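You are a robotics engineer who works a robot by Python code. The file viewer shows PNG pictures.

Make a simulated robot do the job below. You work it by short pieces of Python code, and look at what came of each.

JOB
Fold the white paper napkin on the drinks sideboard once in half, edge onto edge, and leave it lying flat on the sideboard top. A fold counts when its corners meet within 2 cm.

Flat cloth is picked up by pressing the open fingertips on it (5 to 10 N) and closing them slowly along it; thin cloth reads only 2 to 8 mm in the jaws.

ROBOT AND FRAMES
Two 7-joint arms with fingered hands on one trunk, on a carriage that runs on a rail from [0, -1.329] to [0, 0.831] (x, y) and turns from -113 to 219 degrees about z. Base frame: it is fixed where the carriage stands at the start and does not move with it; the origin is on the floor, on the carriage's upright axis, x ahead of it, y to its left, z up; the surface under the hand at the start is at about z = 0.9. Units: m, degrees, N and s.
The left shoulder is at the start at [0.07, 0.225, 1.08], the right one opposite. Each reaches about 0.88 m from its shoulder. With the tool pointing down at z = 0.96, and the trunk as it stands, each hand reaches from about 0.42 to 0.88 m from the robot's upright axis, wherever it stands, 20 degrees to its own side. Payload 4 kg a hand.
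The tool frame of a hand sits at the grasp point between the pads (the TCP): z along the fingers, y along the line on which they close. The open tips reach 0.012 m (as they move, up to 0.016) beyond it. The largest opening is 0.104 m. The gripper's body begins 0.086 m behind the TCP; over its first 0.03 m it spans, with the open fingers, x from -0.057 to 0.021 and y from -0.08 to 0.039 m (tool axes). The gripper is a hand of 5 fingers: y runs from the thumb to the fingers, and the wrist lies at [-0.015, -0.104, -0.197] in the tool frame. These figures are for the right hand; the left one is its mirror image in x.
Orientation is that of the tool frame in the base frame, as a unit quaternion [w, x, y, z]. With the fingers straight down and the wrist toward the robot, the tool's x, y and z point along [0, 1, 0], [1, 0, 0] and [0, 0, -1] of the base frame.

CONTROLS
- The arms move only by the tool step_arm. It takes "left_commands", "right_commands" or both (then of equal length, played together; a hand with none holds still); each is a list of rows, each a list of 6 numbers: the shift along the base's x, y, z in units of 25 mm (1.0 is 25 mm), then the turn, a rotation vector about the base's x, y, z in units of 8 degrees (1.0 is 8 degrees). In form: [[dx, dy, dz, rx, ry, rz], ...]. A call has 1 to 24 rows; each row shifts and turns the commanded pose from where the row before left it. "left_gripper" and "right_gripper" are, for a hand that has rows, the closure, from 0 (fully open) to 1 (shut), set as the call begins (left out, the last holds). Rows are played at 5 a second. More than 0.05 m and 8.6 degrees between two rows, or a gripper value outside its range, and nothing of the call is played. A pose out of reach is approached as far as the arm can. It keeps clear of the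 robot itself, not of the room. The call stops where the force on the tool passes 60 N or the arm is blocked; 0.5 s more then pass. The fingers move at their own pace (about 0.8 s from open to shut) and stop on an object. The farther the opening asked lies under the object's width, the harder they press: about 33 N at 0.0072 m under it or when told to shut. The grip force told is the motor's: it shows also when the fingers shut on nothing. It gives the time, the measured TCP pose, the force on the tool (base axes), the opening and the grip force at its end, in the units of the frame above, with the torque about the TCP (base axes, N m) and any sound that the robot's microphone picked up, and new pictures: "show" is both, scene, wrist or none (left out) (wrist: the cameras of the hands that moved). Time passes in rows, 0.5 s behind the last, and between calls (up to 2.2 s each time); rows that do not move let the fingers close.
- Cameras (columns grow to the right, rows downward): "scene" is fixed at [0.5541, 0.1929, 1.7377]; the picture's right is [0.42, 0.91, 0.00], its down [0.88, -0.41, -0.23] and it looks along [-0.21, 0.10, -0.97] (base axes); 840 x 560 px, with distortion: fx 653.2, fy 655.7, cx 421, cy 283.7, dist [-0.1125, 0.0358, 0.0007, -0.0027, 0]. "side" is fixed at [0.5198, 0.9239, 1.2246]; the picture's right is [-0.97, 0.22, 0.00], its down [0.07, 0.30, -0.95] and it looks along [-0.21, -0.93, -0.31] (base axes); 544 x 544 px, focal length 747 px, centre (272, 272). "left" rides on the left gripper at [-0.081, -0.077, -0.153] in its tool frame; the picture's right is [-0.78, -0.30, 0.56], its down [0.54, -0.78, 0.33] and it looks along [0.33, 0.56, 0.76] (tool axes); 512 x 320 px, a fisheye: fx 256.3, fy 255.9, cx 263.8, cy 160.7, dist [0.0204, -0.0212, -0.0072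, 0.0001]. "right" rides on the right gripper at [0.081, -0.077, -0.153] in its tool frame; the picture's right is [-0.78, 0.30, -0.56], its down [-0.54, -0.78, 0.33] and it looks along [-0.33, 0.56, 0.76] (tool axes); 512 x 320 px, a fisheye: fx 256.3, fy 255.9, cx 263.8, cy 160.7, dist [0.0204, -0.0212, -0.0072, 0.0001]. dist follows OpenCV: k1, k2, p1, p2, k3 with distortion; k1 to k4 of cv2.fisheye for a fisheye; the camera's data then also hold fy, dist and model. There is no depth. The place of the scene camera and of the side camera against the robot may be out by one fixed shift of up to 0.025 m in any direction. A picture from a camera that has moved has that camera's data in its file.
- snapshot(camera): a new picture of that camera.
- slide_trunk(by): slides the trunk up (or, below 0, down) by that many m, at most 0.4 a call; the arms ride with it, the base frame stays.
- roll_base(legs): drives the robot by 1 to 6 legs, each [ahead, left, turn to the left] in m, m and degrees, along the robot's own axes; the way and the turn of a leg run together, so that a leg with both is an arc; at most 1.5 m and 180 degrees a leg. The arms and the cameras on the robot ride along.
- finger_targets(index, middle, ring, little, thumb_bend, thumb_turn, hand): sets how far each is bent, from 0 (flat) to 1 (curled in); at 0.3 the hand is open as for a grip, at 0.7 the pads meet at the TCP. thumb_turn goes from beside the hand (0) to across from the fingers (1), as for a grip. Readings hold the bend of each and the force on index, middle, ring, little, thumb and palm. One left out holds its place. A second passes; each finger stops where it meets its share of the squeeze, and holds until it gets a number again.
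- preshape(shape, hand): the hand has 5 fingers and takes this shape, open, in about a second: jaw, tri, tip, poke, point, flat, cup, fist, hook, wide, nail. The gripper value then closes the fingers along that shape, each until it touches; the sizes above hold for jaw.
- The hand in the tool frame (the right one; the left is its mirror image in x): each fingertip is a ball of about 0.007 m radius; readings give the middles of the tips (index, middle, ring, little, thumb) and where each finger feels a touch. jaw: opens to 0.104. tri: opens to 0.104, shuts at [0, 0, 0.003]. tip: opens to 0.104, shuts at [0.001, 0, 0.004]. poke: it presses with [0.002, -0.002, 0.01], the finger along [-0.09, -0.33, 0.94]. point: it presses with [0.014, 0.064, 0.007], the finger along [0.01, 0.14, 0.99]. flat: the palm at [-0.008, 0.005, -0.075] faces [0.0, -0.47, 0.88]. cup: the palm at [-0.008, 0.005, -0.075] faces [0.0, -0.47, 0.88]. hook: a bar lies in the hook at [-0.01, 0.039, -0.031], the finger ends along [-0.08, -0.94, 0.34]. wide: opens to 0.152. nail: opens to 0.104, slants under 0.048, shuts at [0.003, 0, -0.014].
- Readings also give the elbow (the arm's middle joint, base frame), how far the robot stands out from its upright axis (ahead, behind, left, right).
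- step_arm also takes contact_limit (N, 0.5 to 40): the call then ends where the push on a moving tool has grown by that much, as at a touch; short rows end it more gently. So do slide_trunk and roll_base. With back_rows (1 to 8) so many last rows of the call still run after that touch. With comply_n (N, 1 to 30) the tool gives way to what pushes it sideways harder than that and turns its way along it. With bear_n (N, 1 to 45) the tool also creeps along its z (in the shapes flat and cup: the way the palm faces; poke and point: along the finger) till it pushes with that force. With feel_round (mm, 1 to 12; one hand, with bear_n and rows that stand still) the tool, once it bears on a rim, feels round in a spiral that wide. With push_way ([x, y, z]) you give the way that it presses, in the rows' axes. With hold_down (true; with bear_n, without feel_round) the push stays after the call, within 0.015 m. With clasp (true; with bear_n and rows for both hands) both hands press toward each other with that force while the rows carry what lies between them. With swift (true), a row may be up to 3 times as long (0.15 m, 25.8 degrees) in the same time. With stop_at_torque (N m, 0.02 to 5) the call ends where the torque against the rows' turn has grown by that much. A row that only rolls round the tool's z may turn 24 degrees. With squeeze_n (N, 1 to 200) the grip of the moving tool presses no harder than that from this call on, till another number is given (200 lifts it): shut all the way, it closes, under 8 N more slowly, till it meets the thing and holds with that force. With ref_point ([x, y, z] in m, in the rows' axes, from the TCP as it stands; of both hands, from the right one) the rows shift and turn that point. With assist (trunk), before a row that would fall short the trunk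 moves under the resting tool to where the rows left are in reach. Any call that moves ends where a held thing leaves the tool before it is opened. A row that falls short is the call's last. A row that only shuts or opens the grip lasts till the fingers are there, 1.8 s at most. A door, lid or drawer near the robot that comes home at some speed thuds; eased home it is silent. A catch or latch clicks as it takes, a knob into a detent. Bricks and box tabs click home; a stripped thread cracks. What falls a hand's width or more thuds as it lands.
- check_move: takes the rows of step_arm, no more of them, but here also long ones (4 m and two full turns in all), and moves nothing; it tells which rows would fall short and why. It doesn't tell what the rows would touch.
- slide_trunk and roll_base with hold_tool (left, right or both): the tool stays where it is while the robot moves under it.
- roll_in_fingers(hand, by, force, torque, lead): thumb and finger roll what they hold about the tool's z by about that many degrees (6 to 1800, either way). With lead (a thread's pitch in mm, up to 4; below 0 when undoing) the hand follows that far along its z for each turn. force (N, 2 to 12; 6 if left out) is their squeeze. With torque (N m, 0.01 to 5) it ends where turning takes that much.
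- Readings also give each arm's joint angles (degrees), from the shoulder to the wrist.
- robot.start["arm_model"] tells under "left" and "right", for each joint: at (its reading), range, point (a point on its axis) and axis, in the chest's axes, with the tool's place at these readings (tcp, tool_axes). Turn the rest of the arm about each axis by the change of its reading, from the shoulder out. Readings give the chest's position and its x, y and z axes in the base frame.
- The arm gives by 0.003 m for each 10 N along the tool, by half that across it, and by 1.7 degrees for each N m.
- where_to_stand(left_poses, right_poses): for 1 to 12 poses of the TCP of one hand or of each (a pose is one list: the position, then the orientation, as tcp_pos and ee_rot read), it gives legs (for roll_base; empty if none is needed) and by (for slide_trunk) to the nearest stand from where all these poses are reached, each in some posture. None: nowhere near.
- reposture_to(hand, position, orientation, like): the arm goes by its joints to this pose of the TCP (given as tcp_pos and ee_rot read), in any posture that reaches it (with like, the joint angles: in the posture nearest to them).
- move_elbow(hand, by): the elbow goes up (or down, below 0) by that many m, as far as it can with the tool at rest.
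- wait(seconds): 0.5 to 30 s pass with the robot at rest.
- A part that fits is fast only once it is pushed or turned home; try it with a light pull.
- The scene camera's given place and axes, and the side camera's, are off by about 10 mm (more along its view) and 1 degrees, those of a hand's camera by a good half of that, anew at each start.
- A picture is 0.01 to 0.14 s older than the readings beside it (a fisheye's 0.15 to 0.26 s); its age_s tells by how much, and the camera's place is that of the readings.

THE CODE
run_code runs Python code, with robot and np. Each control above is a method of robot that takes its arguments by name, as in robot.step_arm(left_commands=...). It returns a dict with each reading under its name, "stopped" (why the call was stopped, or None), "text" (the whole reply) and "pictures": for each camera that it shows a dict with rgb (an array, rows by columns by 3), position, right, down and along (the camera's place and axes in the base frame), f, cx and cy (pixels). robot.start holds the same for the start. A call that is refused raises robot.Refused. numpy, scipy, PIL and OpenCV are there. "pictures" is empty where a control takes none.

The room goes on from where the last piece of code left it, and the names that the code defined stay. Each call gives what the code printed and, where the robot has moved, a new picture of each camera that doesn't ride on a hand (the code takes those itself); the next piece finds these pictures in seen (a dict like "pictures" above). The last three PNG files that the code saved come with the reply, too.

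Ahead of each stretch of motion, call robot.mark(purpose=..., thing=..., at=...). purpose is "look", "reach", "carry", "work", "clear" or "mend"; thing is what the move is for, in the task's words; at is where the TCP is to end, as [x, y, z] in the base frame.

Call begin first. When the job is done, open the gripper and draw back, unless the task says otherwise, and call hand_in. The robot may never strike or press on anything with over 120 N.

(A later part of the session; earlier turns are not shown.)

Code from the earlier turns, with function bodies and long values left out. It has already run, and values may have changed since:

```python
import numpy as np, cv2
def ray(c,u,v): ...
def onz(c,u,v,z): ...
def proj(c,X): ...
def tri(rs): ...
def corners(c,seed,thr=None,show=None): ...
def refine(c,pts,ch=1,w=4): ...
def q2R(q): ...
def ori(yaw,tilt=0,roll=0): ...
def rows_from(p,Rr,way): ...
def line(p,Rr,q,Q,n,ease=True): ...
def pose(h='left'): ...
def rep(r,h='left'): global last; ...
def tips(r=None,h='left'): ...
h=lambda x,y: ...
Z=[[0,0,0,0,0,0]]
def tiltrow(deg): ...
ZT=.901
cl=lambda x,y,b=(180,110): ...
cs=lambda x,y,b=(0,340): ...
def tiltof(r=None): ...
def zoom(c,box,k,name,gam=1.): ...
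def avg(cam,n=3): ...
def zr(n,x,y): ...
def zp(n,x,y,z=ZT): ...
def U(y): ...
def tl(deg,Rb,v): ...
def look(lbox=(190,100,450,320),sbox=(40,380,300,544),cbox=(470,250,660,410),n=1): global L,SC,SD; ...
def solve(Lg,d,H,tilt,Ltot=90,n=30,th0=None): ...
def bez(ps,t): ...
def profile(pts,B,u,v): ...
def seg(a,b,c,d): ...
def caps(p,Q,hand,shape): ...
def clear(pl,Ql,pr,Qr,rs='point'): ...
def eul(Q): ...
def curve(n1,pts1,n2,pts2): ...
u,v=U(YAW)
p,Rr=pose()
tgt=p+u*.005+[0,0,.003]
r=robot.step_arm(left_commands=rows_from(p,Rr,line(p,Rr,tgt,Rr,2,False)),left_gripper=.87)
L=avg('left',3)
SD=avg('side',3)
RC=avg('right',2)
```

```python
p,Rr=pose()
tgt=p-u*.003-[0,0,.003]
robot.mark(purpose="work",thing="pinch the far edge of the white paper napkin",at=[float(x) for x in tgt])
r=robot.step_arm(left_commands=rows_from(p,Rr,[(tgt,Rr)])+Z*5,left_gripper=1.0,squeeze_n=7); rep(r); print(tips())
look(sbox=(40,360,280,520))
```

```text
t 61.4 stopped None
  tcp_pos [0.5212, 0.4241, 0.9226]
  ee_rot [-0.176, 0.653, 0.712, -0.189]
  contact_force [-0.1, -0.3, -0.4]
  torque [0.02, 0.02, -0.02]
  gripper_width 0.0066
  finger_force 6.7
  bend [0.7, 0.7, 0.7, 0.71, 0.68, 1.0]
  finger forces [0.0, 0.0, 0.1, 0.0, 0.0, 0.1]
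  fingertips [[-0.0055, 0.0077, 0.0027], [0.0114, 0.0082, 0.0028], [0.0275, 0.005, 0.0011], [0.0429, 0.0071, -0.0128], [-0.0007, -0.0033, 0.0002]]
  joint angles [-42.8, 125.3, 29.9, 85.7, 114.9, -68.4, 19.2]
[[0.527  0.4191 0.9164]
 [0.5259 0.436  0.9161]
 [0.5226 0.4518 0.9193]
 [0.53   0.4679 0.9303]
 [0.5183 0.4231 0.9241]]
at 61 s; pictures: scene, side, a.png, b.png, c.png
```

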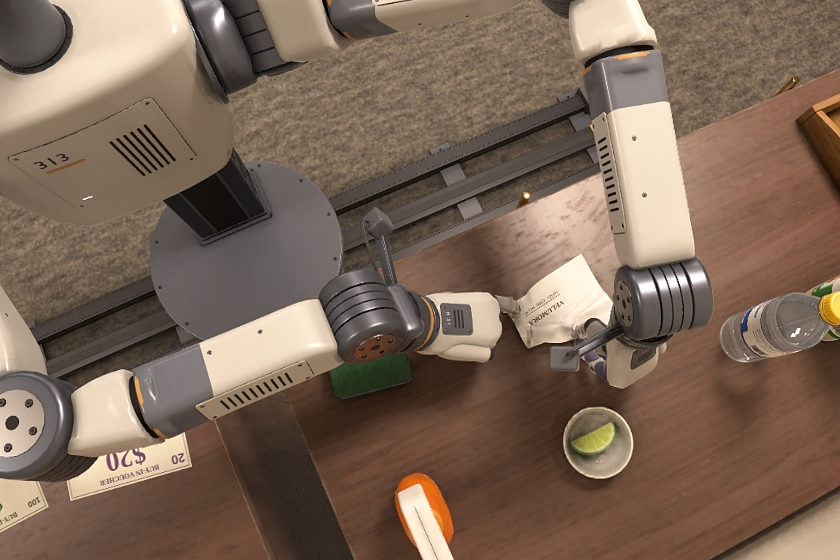

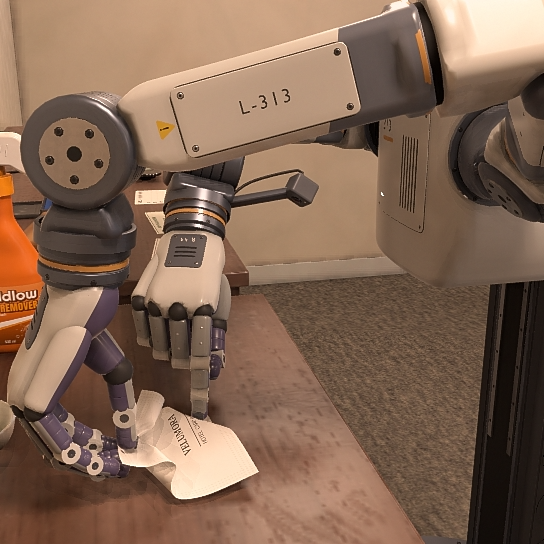

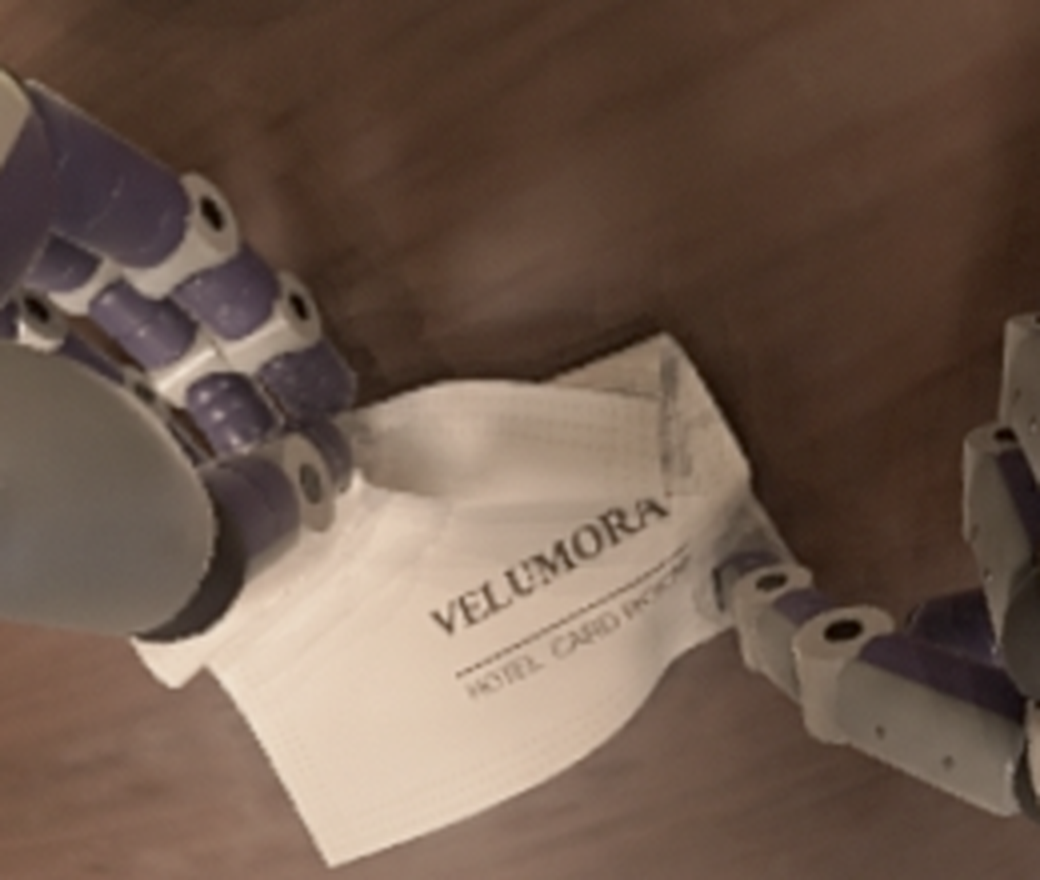

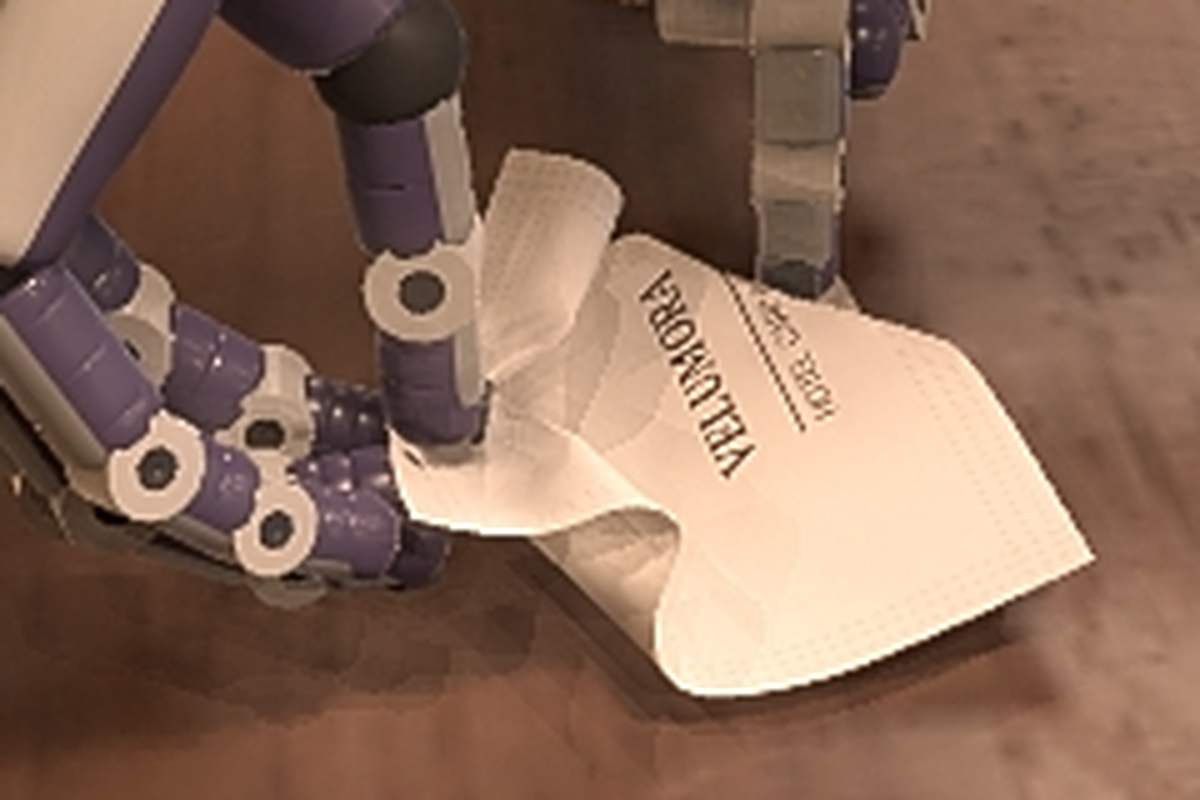

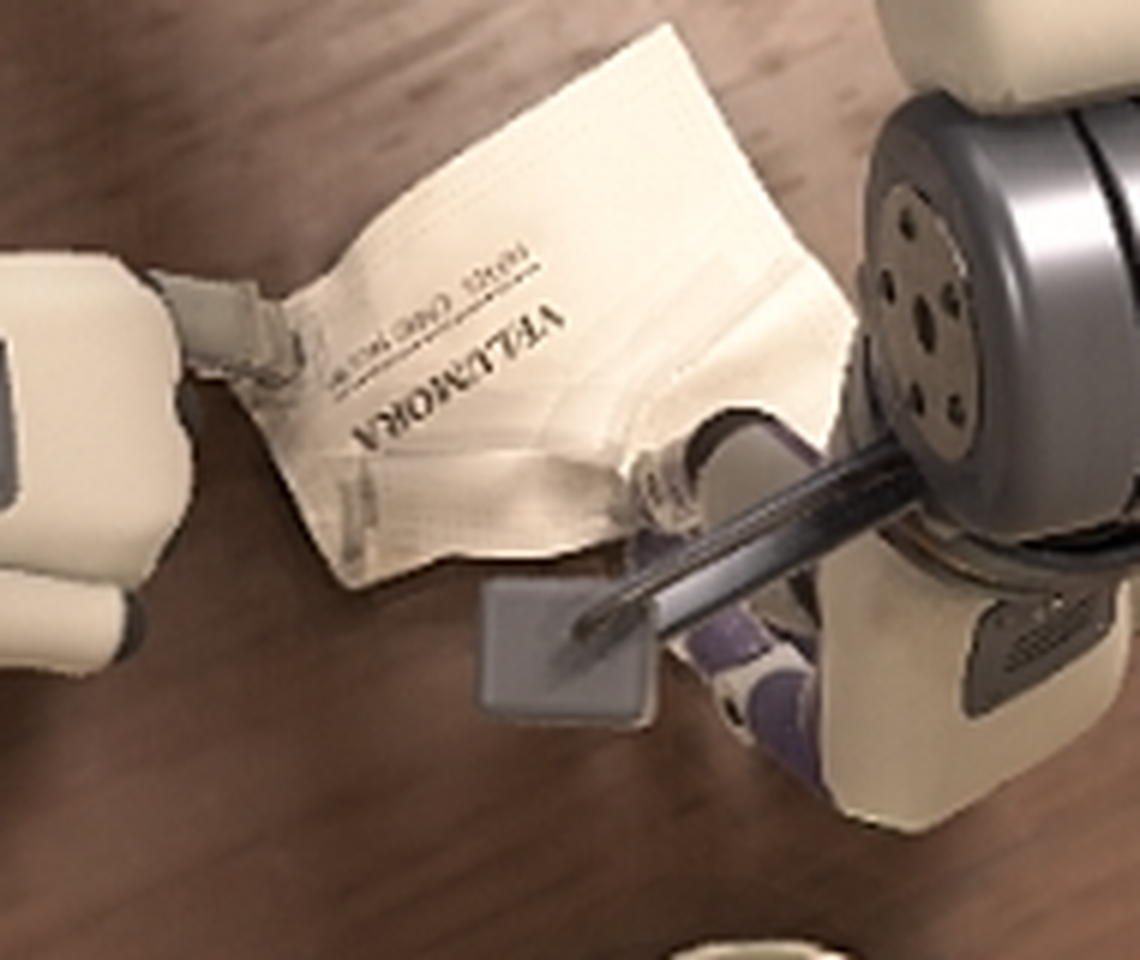

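```python
p,Rr=pose()
tgt=p+u*.028+v*.002+[0,0,.002]
robot.mark(purpose="mend",thing="white paper napkin: pull the pinched ridge out flat",at=[float(x) for x in tgt])
r=robot.step_arm(left_commands=rows_from(p,Rr,line(p,Rr,tgt,Rr,6,False))); rep(r); print(tips(),r['right_contact_force'])
look(sbox=(30,360,280,520),lbox=(190,120,450,320))
```

```text
t 63.1 stopped None
  tcp_pos [0.5509, 0.43, 0.9246]
  ee_rot [-0.176, 0.653, 0.712, -0.189]
  contact_force [-0.8, -0.4, -0.5]
  torque [-0.04, 0.01, 0.01]
  gripper_width 0.0064
  finger_force 6.3
  bend [0.7, 0.7, 0.7, 0.71, 0.68, 1.0]
  finger forces [0.0, 0.0, 0.0, 0.0, 0.1, 0.0]
  fingertips [[-0.0055, 0.0077, 0.0027], [0.0114, 0.0082, 0.0028], [0.0275, 0.005, 0.0011], [0.0429, 0.0071, -0.0128], [-0.0007, -0.0033, 0.0002]]
  joint angles [-47.8, 129.0, 32.4, 77.9, 118.1, -68.8, 15.4]
[[0.5567 0.425  0.9184]
 [0.5556 0.4419 0.9181]
 [0.5523 0.4577 0.9213]
 [0.5597 0.4738 0.9323]
 [0.548  0.429  0.9261]] [0.2, -0.1, 3.7]
at 63 s; pictures: scene, side, a.png, b.png, c.png
```

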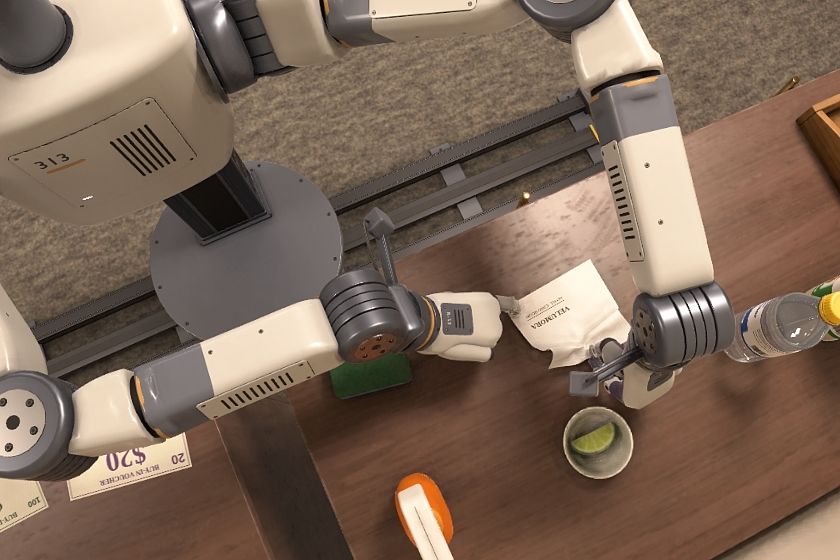

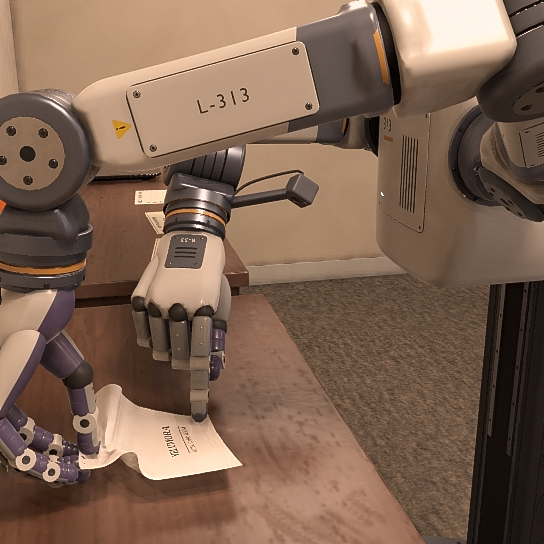

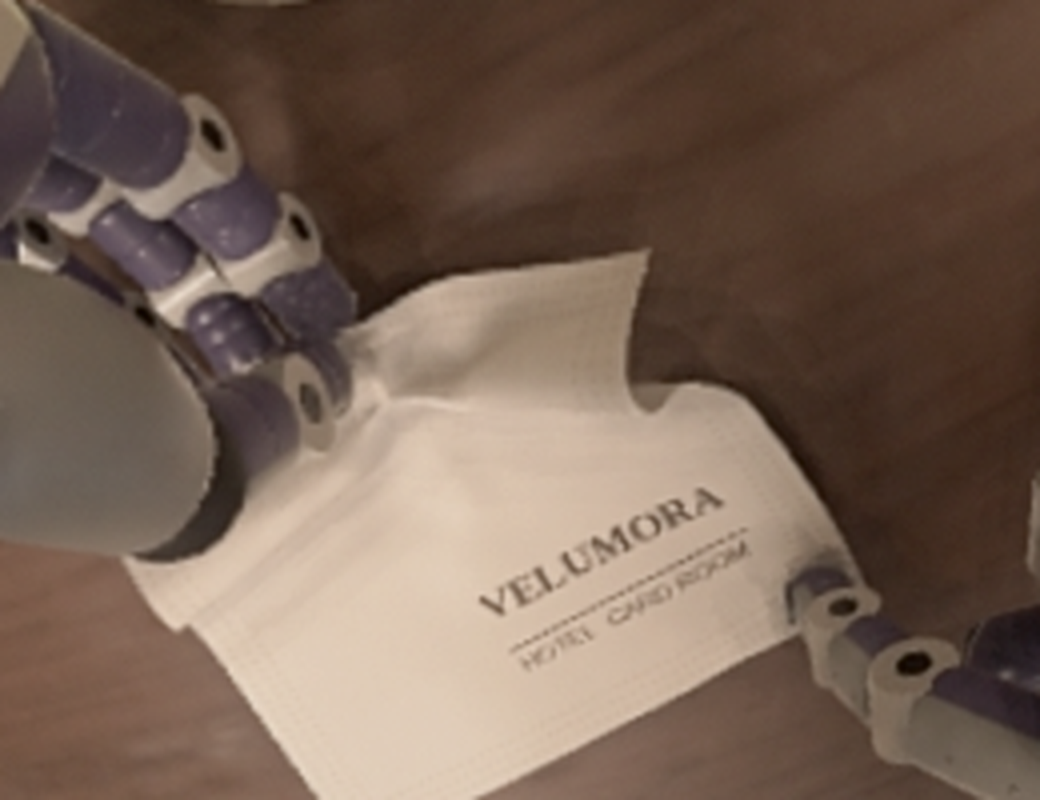

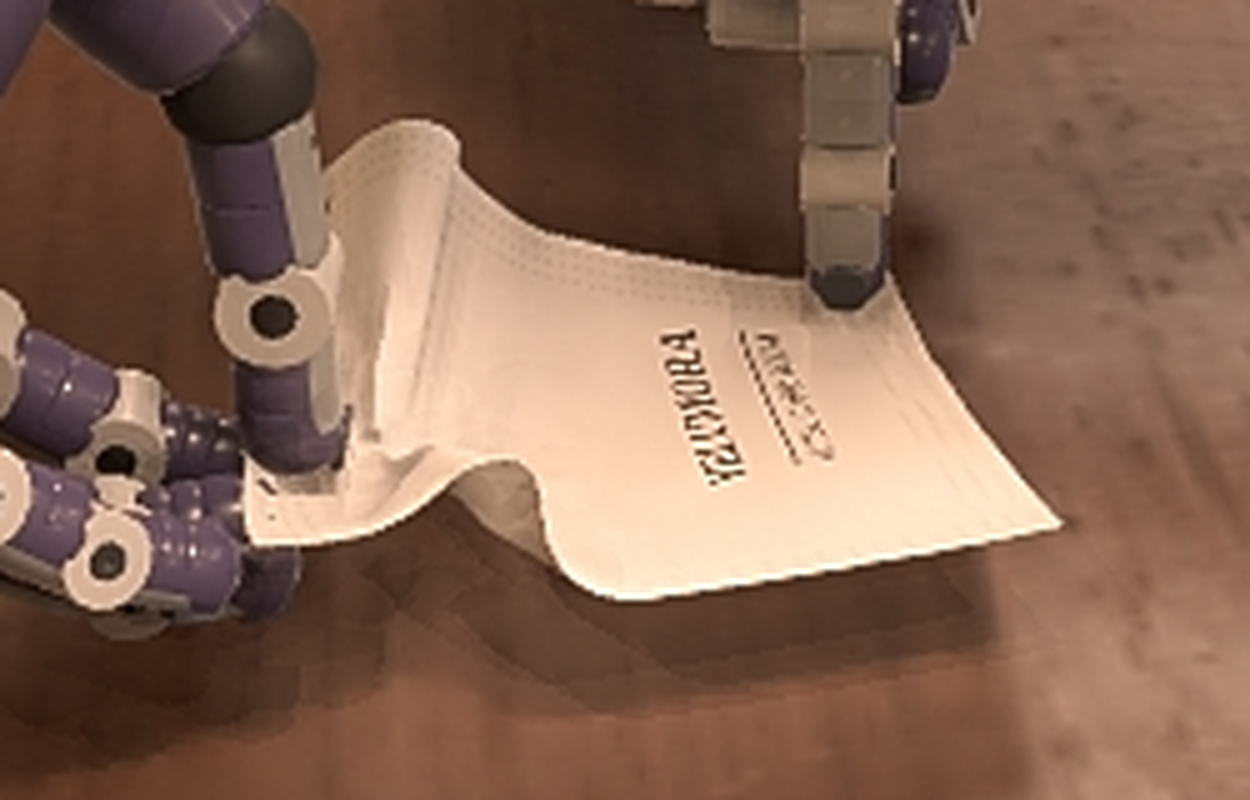

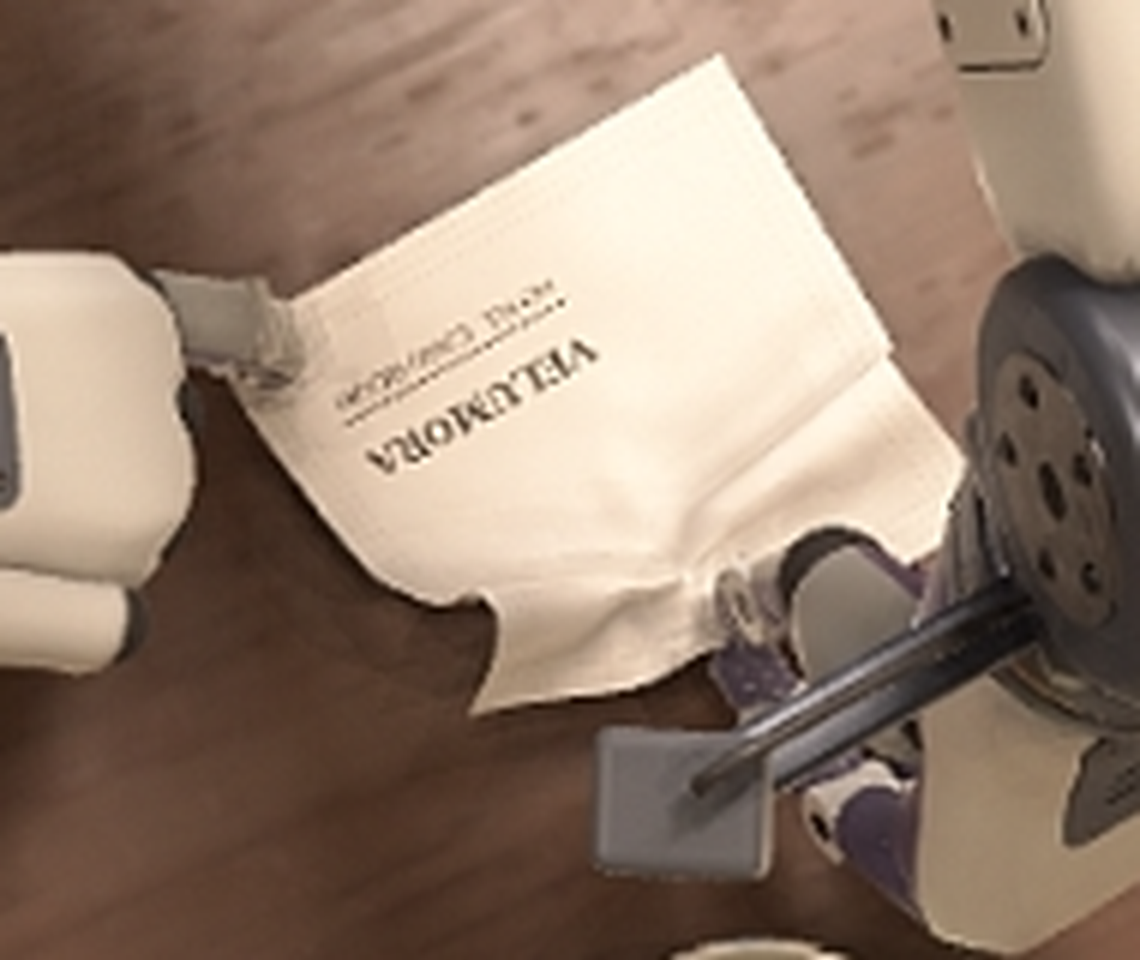

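```python
p,Rr=pose()
tgt=p+u*.009+v*.001-[0,0,.003]
robot.mark(purpose="mend",thing="white paper napkin: pull the pinched ridge out flat",at=[float(x) for x in tgt])
r=robot.step_arm(left_commands=rows_from(p,Rr,line(p,Rr,tgt,Rr,6,False)),contact_limit=2); rep(r); print(tips(),r['right_contact_force'])
look(sbox=(20,360,270,520),lbox=(190,120,450,320))
```

```text
t 64.8 stopped None
  tcp_pos [0.5594, 0.4306, 0.9223]
  ee_rot [-0.176, 0.654, 0.711, -0.189]
  contact_force [-1.3, -0.9, -0.3]
  torque [-0.01, 0.0, -0.01]
  gripper_width 0.0052
  finger_force 7.6
  bend [0.7, 0.7, 0.71, 0.71, 0.72, 1.0]
  finger forces [0.0, 0.0, 0.0, 0.0, 0.1, 0.0]
  fingertips [[-0.0055, 0.0077, 0.0027], [0.0114, 0.0082, 0.0028], [0.0275, 0.005, 0.0011], [0.0429, 0.0071, -0.0128], [-0.0011, -0.0046, 0.0013]]
  joint angles [-49.7, 130.2, 33.2, 75.3, 119.0, -68.7, 14.2]
[[0.5652 0.4256 0.9161]
 [0.5641 0.4425 0.9158]
 [0.5609 0.4583 0.9189]
 [0.5684 0.4744 0.93  ]
 [0.5549 0.4291 0.9235]] [1.2, 0.4, 4.3]
at 65 s; pictures: scene, side, a.png, b.png, c.png
```

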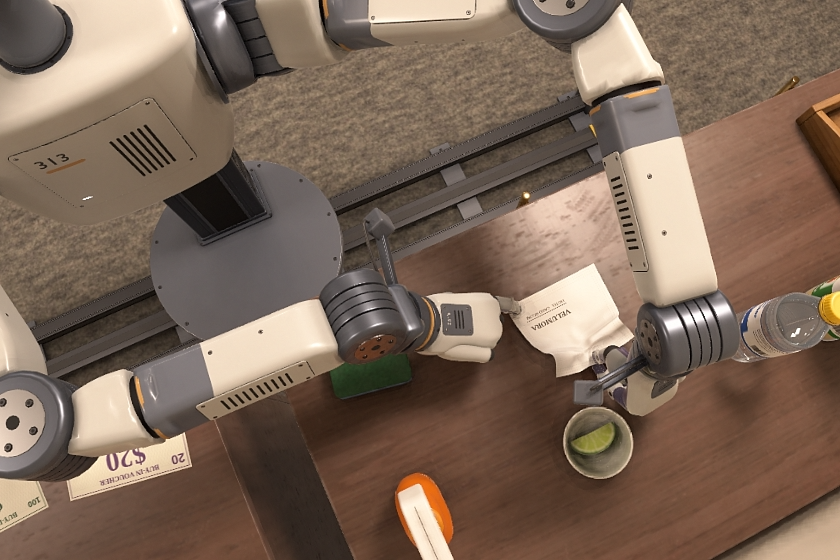

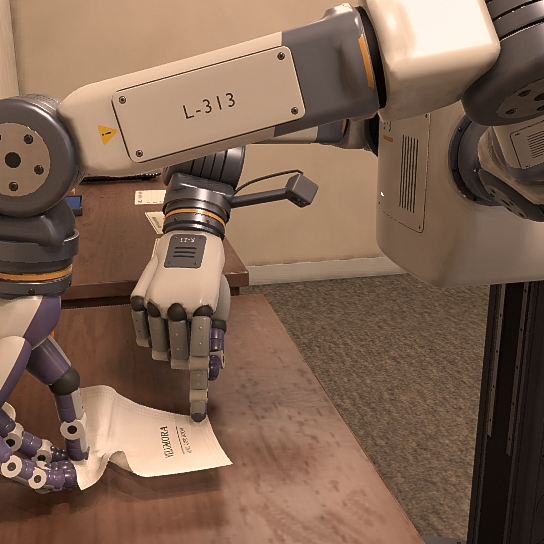

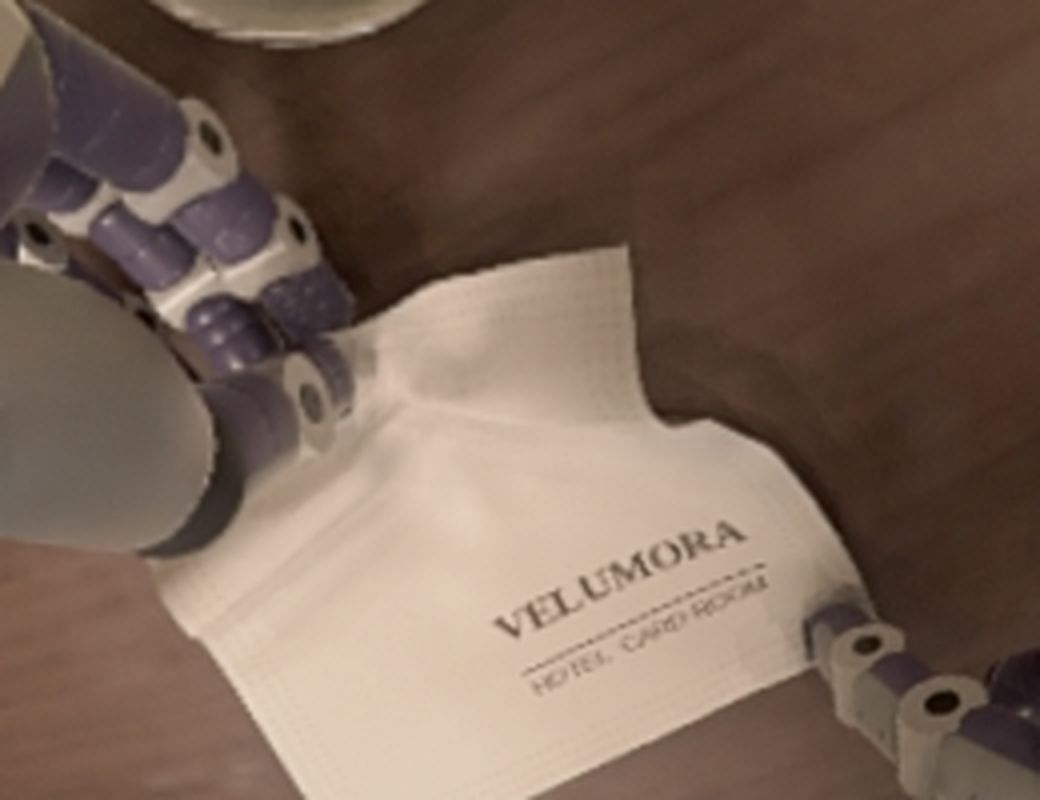

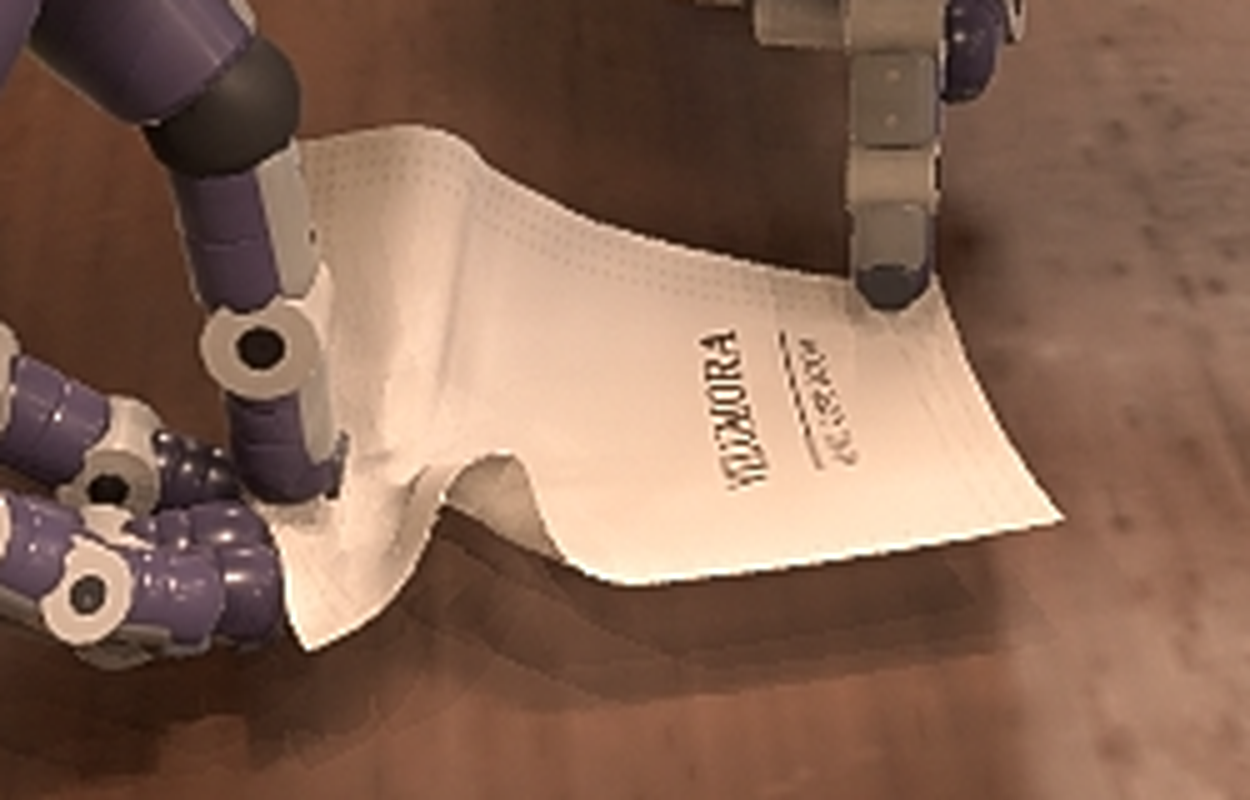

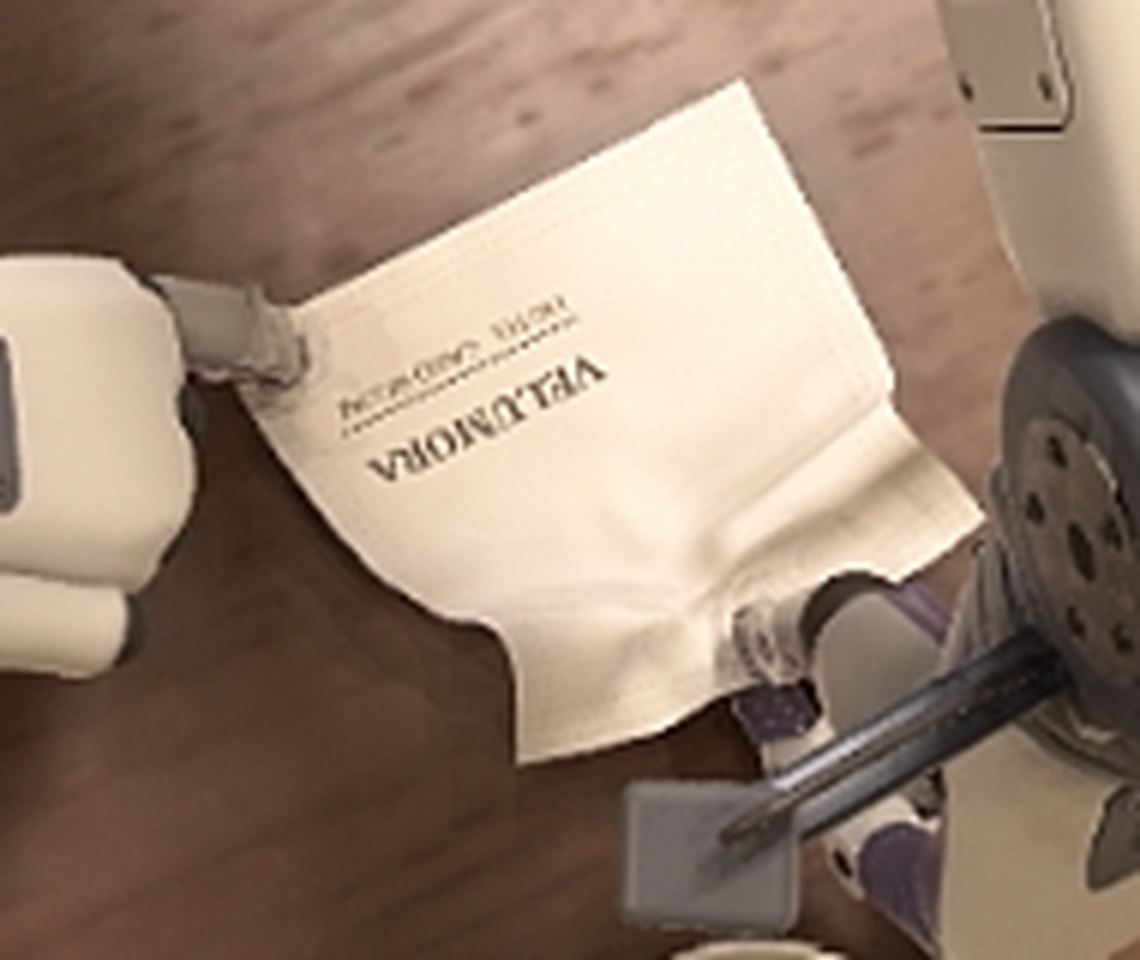

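```python
Bc=tri([zr('SD',1065,519),zr('SC',741,77)]);Cc=tri([zr('SD',308,652),zr('SC',988,518)]);Dc=tri([zr('L',627,243),zr('SC',519,767)])
print(Bc,Cc,Dc)
pin=tips()[[0,4]].mean(0);print(pin,np.linalg.norm(pin-Cc[0]),np.linalg.norm(pin-Dc[0]))
A=np.array([.447,.3522,ZT]);YAW=4.;u,v=U(YAW);M=A+v*.0625
PO=np.array([-.003,.002,.002])   # pinch point in the tool frame
def arc(th,rho=.008,short=.003,sp=.122):
    t=np.radians(th); s0=.0625-rho*t/2; l=sp-.0625-rho*t/2-short
    return s0+rho*np.sin(t)+l*np.cos(t),rho*(1-np.cos(t))+l*np.sin(t)
p,Rr=pose();pr,Qr=pose('right')
print('pinch d,lat,h',(pin-M)@u,(pin-M)@v,pin[2]-ZT)
way=[]
for th,tilt,lat in [(24,-28,.005),(33,-24,.004),(43,-19,.003),(53,-14,.002),(63,-9,.002),(73,-4,.002),(83,1,.002),(93,6,.002),(103,12,.002),(113,18,.002),(123,24,.002),(133,29,.002),(145,34,.002),(160,38,.002),(175,40,.002)]:
    d,hh=arc(th); Q=ori(YAW,tilt,-4*min(1,th/70)); q=M+u*d+v*lat+[0,0,hh]-Q.apply(PO); way.append((q,Q)); print(th,round(d,4),round(hh,4),q,clear(q,Q,pr,Qr))
print(robot.check_move(left_commands=rows_from(p,Rr,way))['text'])
```

```text
(array([0.4467, 0.4761, 0.9272]), [np.float64(0.0005905087264728353), np.float64(0.0005905087264727498)]) (array([0.5512, 0.4795, 0.9235]), [np.float64(0.002113031128060795), np.float64(0.0021130311280604)]) (array([0.5545, 0.3654, 0.9329]), [np.float64(0.002693947454010518), np.float64(0.0026939474540104845)])
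[0.56   0.4273 0.9198] 0.05299633811143567 0.06359518937371061
pinch d,lat,h 0.11798256913005345 0.004580782960122428 0.018783258595067243
24 0.1142 0.023 [0.5551 0.4305 0.9266] (0.092, 'thumb', 'index')
33 0.11 0.0308 [0.5508 0.4292 0.9344] (0.089, 'thumb', 'index')
43 0.1041 0.0386 [0.5448 0.4278 0.9421] (0.086, 'thumb', 'index')
53 0.097 0.0454 [0.5375 0.4263 0.9486] (0.081, 'thumb', 'index')
63 0.0889 0.0508 [0.5293 0.4257 0.9539] (0.077, 'thumb', 'index')
73 0.0801 0.0548 [0.5203 0.4251 0.9577] (0.072, 'thumb', 'index')
83 0.0708 0.0574 [0.5109 0.4245 0.9601] (0.066, 'thumb', 'index')
93 0.0614 0.0584 [0.5013 0.4238 0.9609] (0.061, 'thumb', 'index')
103 0.052 0.0578 [0.4918 0.4231 0.9602] (0.056, 'thumb', 'index')
113 0.043 0.0559 [0.4827 0.4225 0.958 ] (0.049, 'cam', 'cam')
123 0.0345 0.0525 [0.4742 0.4219 0.9544] (0.041, 'cam', 'cam')
133 0.0269 0.048 [0.4665 0.4214 0.9496] (0.04, 'cam', 'cam')
145 0.019 0.0412 [0.4586 0.4208 0.9425] (0.04, 'thumb', 'index')
160 0.0115 0.031 [0.4511 0.4203 0.9322] (0.037, 'index2', 'index')
175 0.0069 0.0198 [0.4465 0.42   0.9209] (0.033, 'index2', 'index')
every row is in reach
left fingertips at the last pose, as now bent (base frame): [[0.454, 0.416, 0.923], [0.454, 0.433, 0.922], [0.449, 0.45, 0.92], [0.443, 0.465, 0.931], [0.443, 0.42, 0.916]]
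at 65 s; pictures: scene, side
```

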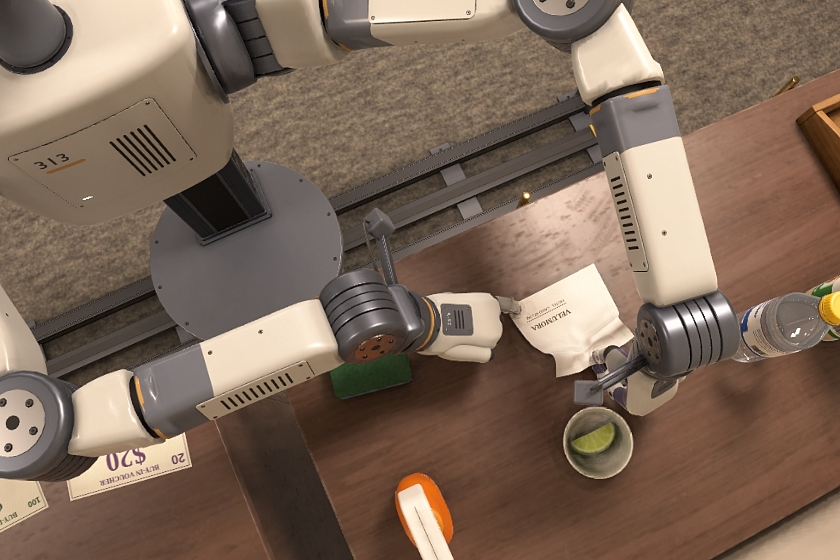

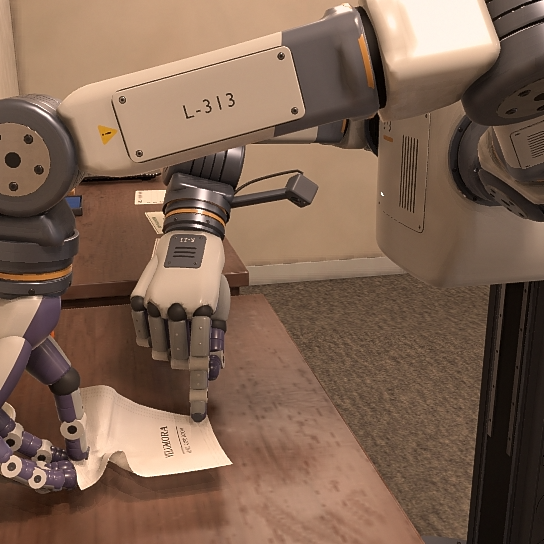

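```python
def arcway(L_,short=.008,lat=.004):
    w=[]
    for th,tilt in L_:
        d,hh=arc(th,short=short); Q=ori(YAW,tilt,-4*min(1,th/70)); w.append((M+u*d+v*lat+[0,0,hh]-Q.apply(PO),Q))
    return w
way=arcway([(22,-29),(31,-25),(41,-20),(51,-15),(61,-10),(71,-5),(81,0),(90,5)])
robot.mark(purpose="work",thing="fold the white paper napkin: swing its far edge up about the middle",at=[float(x) for x in way[-1][0]])
r=robot.step_arm(left_commands=rows_from(p,Rr,way)); rep(r); print(tips(),r['right_contact_force'])
look(sbox=(50,350,290,520),lbox=(190,120,450,320))
```

```text
t 67.8 stopped None
  tcp_pos [0.5033, 0.428, 0.9554]
  ee_rot [0.056, 0.683, 0.728, 0.006]
  contact_force [0.2, 0.4, -0.1]
  torque [-0.02, -0.02, -0.02]
  gripper_width 0.0046
  finger_force 7.0
  bend [0.7, 0.7, 0.71, 0.71, 0.72, 1.0]
  finger forces [0.1, 0.1, 0.0, 0.0, 0.0, 0.0]
  fingertips [[-0.0055, 0.0077, 0.0027], [0.011, 0.0064, 0.0027], [0.0282, 0.0044, 0.001], [0.0438, 0.0061, -0.012], [-0.0011, -0.004, 0.0018]]
  joint angles [-13.7, 89.3, 25.2, 115.1, 76.3, -62.3, 33.3]
[[0.5115 0.4229 0.9538]
 [0.5092 0.4392 0.9525]
 [0.5061 0.4563 0.9527]
 [0.5056 0.4728 0.9646]
 [0.4996 0.4265 0.9534]] [0.8, 0.7, 2.3]
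at 68 s; pictures: scene, side, a.png, b.png, c.png
```

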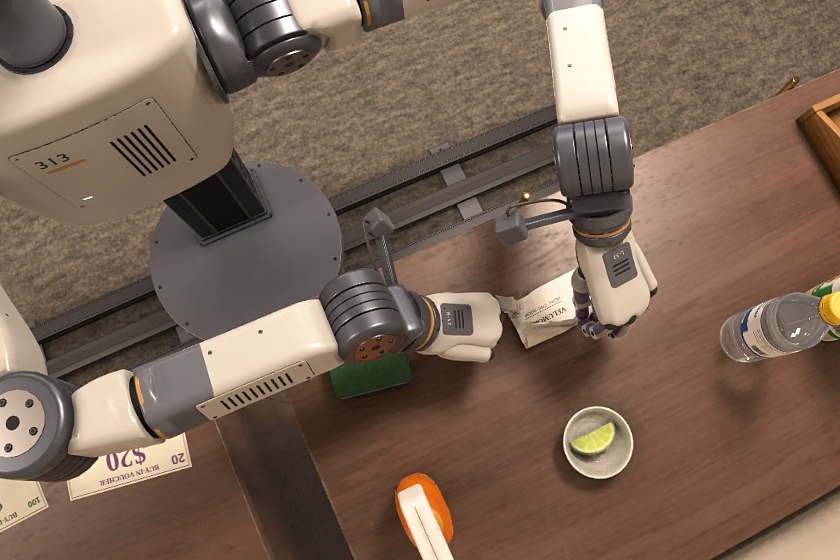

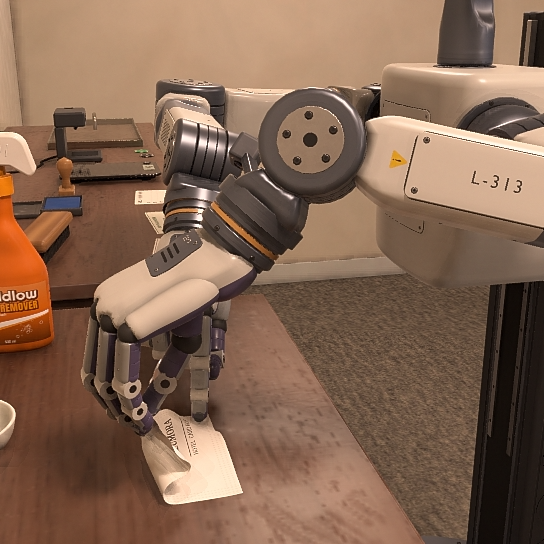

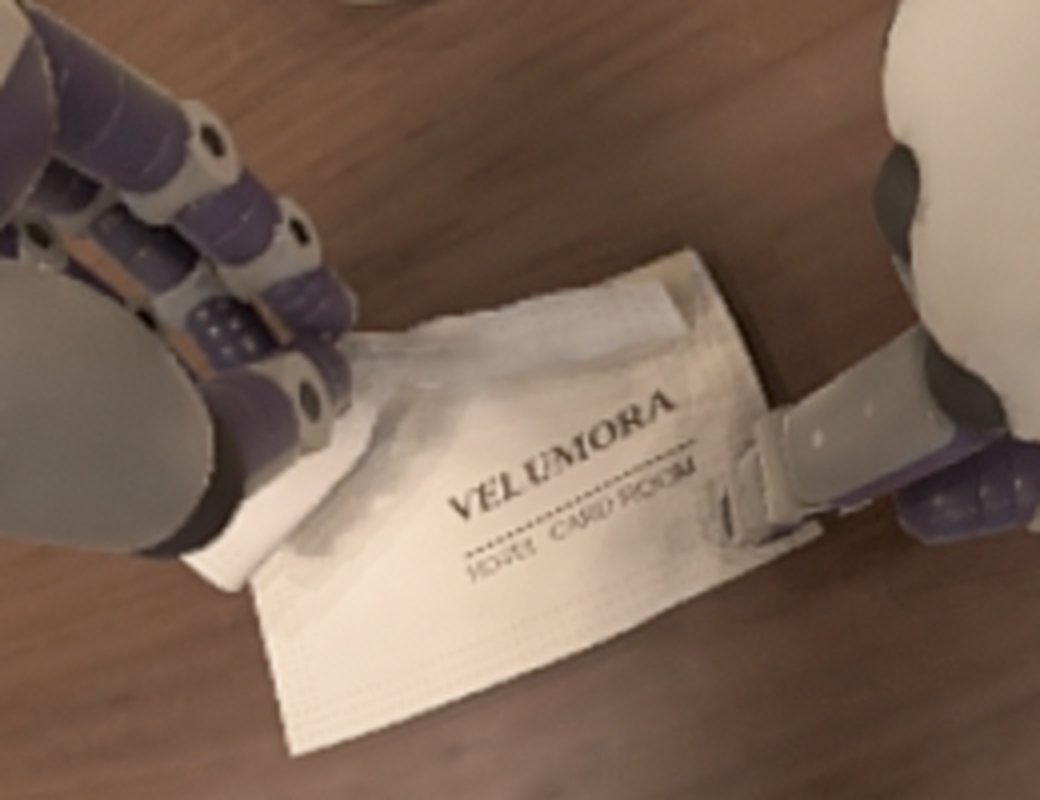

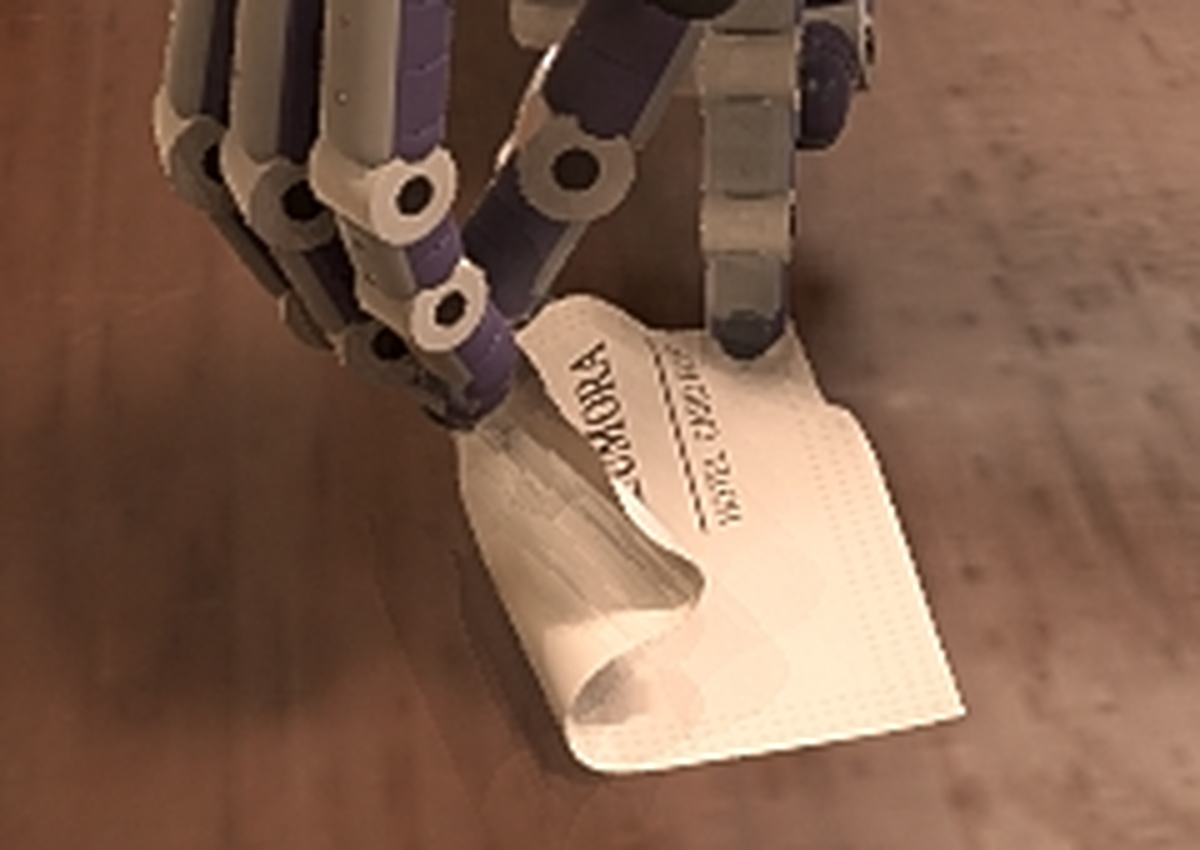

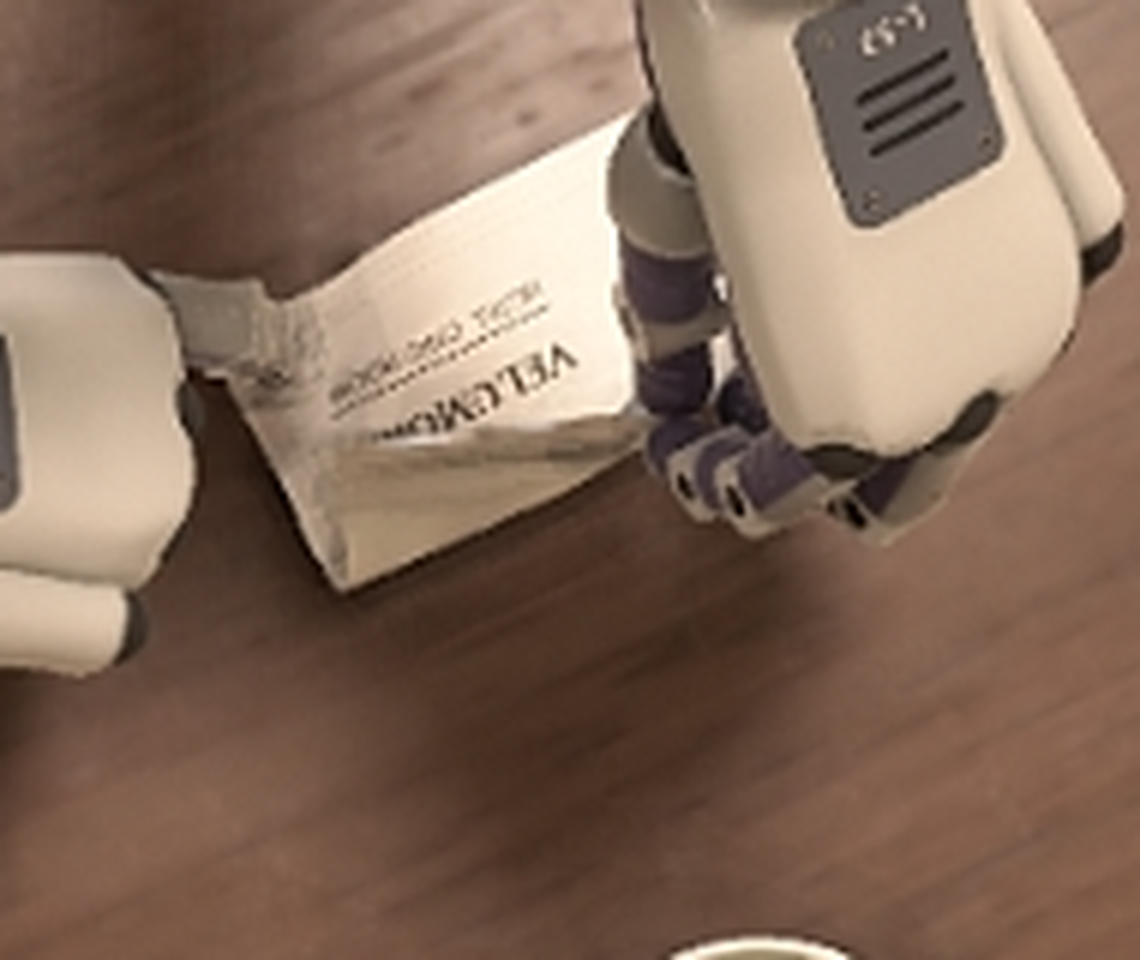

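```python
Bc=tri([zr('SD',966,713),zr('L',292,756)]);print(Bc)
profile([(966,713),(850,737),(740,758),(660,771),(610,772),(580,760),(566,735),(575,695),(605,662),(650,635),(690,608),(703,580),(690,558),(650,535),(620,500)],Bc[0],u,v)
f1=tri([zr('L',692,248),zr('SC',345,592)]);print(f1,(f1[0]-M)@u, (zp('SC',630,458,.911)-M)@u)
```

```text
(array([0.4389, 0.4757, 0.9025]), [np.float64(0.00014489269588826008), np.float64(0.000144892695888204)])
[[  0.1   1.6   0. ]
 [ 17.1   1.   16.9]
 [ 32.8   0.7  32.7]
 [ 44.1   0.9  44. ]
 [ 51.1   2.2  51. ]
 [ 55.1   5.   55.9]
 [ 56.8   9.3  60.6]
 [ 55.3  15.4  66.9]
 [ 51.   19.8  73.1]
 [ 44.7  22.9  80.1]
 [ 39.   26.1  86.6]
 [ 37.1  30.1  91.1]
 [ 38.7  33.9  95.2]
 [ 44.1  38.4 102.2]
 [ 47.9  44.5 109.5]]
(array([0.5085, 0.3537, 0.9105]), [np.float64(0.002047380509765468), np.float64(0.002047380509765469)]) 0.061476662059603844 0.06622107990484202
at 68 s; pictures: none, as the robot has not moved
```

```python
p,Rr=pose()
way=[]
for d,hh,tilt in [(.055,.054,10),(.048,.0535,15),(.041,.052,20),(.035,.0495,24),(.030,.0465,28),(.026,.043,31)]:
    Q=ori(YAW,tilt,-4); way.append((M+u*d+v*.004+[0,0,hh]-Q.apply(PO),Q))
robot.mark(purpose="work",thing="fold the white paper napkin: carry its far edge over the near half",at=[float(x) for x in way[-1][0]])
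r=robot.step_arm(left_commands=rows_from(p,Rr,way)); rep(r); print(tips(),r['right_contact_force'])
look(sbox=(80,350,320,520),lbox=(190,120,450,320))
```

```text
t 69.5 stopped None
  tcp_pos [0.466, 0.4238, 0.9433]
  ee_rot [0.208, 0.663, 0.698, 0.173]
  contact_force [-0.1, 0.5, -0.3]
  torque [-0.02, 0.0, 0.02]
  gripper_width 0.0046
  finger_force 6.6
  bend [0.7, 0.7, 0.71, 0.71, 0.72, 1.0]
  finger forces [0.0, 0.1, 0.0, 0.1, 0.0, 0.0]
  fingertips [[-0.006, 0.0083, 0.0039], [0.011, 0.0064, 0.0027], [0.0282, 0.0044, 0.001], [0.0438, 0.0061, -0.012], [-0.0011, -0.004, 0.0018]]
  joint angles [-21.0, 50.7, 41.4, 133.8, 51.5, -58.0, 20.2]
[[0.4753 0.4182 0.9446]
 [0.4725 0.4351 0.9436]
 [0.4693 0.4522 0.943 ]
 [0.4635 0.4683 0.954 ]
 [0.4636 0.4224 0.9398]] [0.5, -1.0, 4.0]
at 69 s; pictures: scene, side, a.png, b.png, c.png
```

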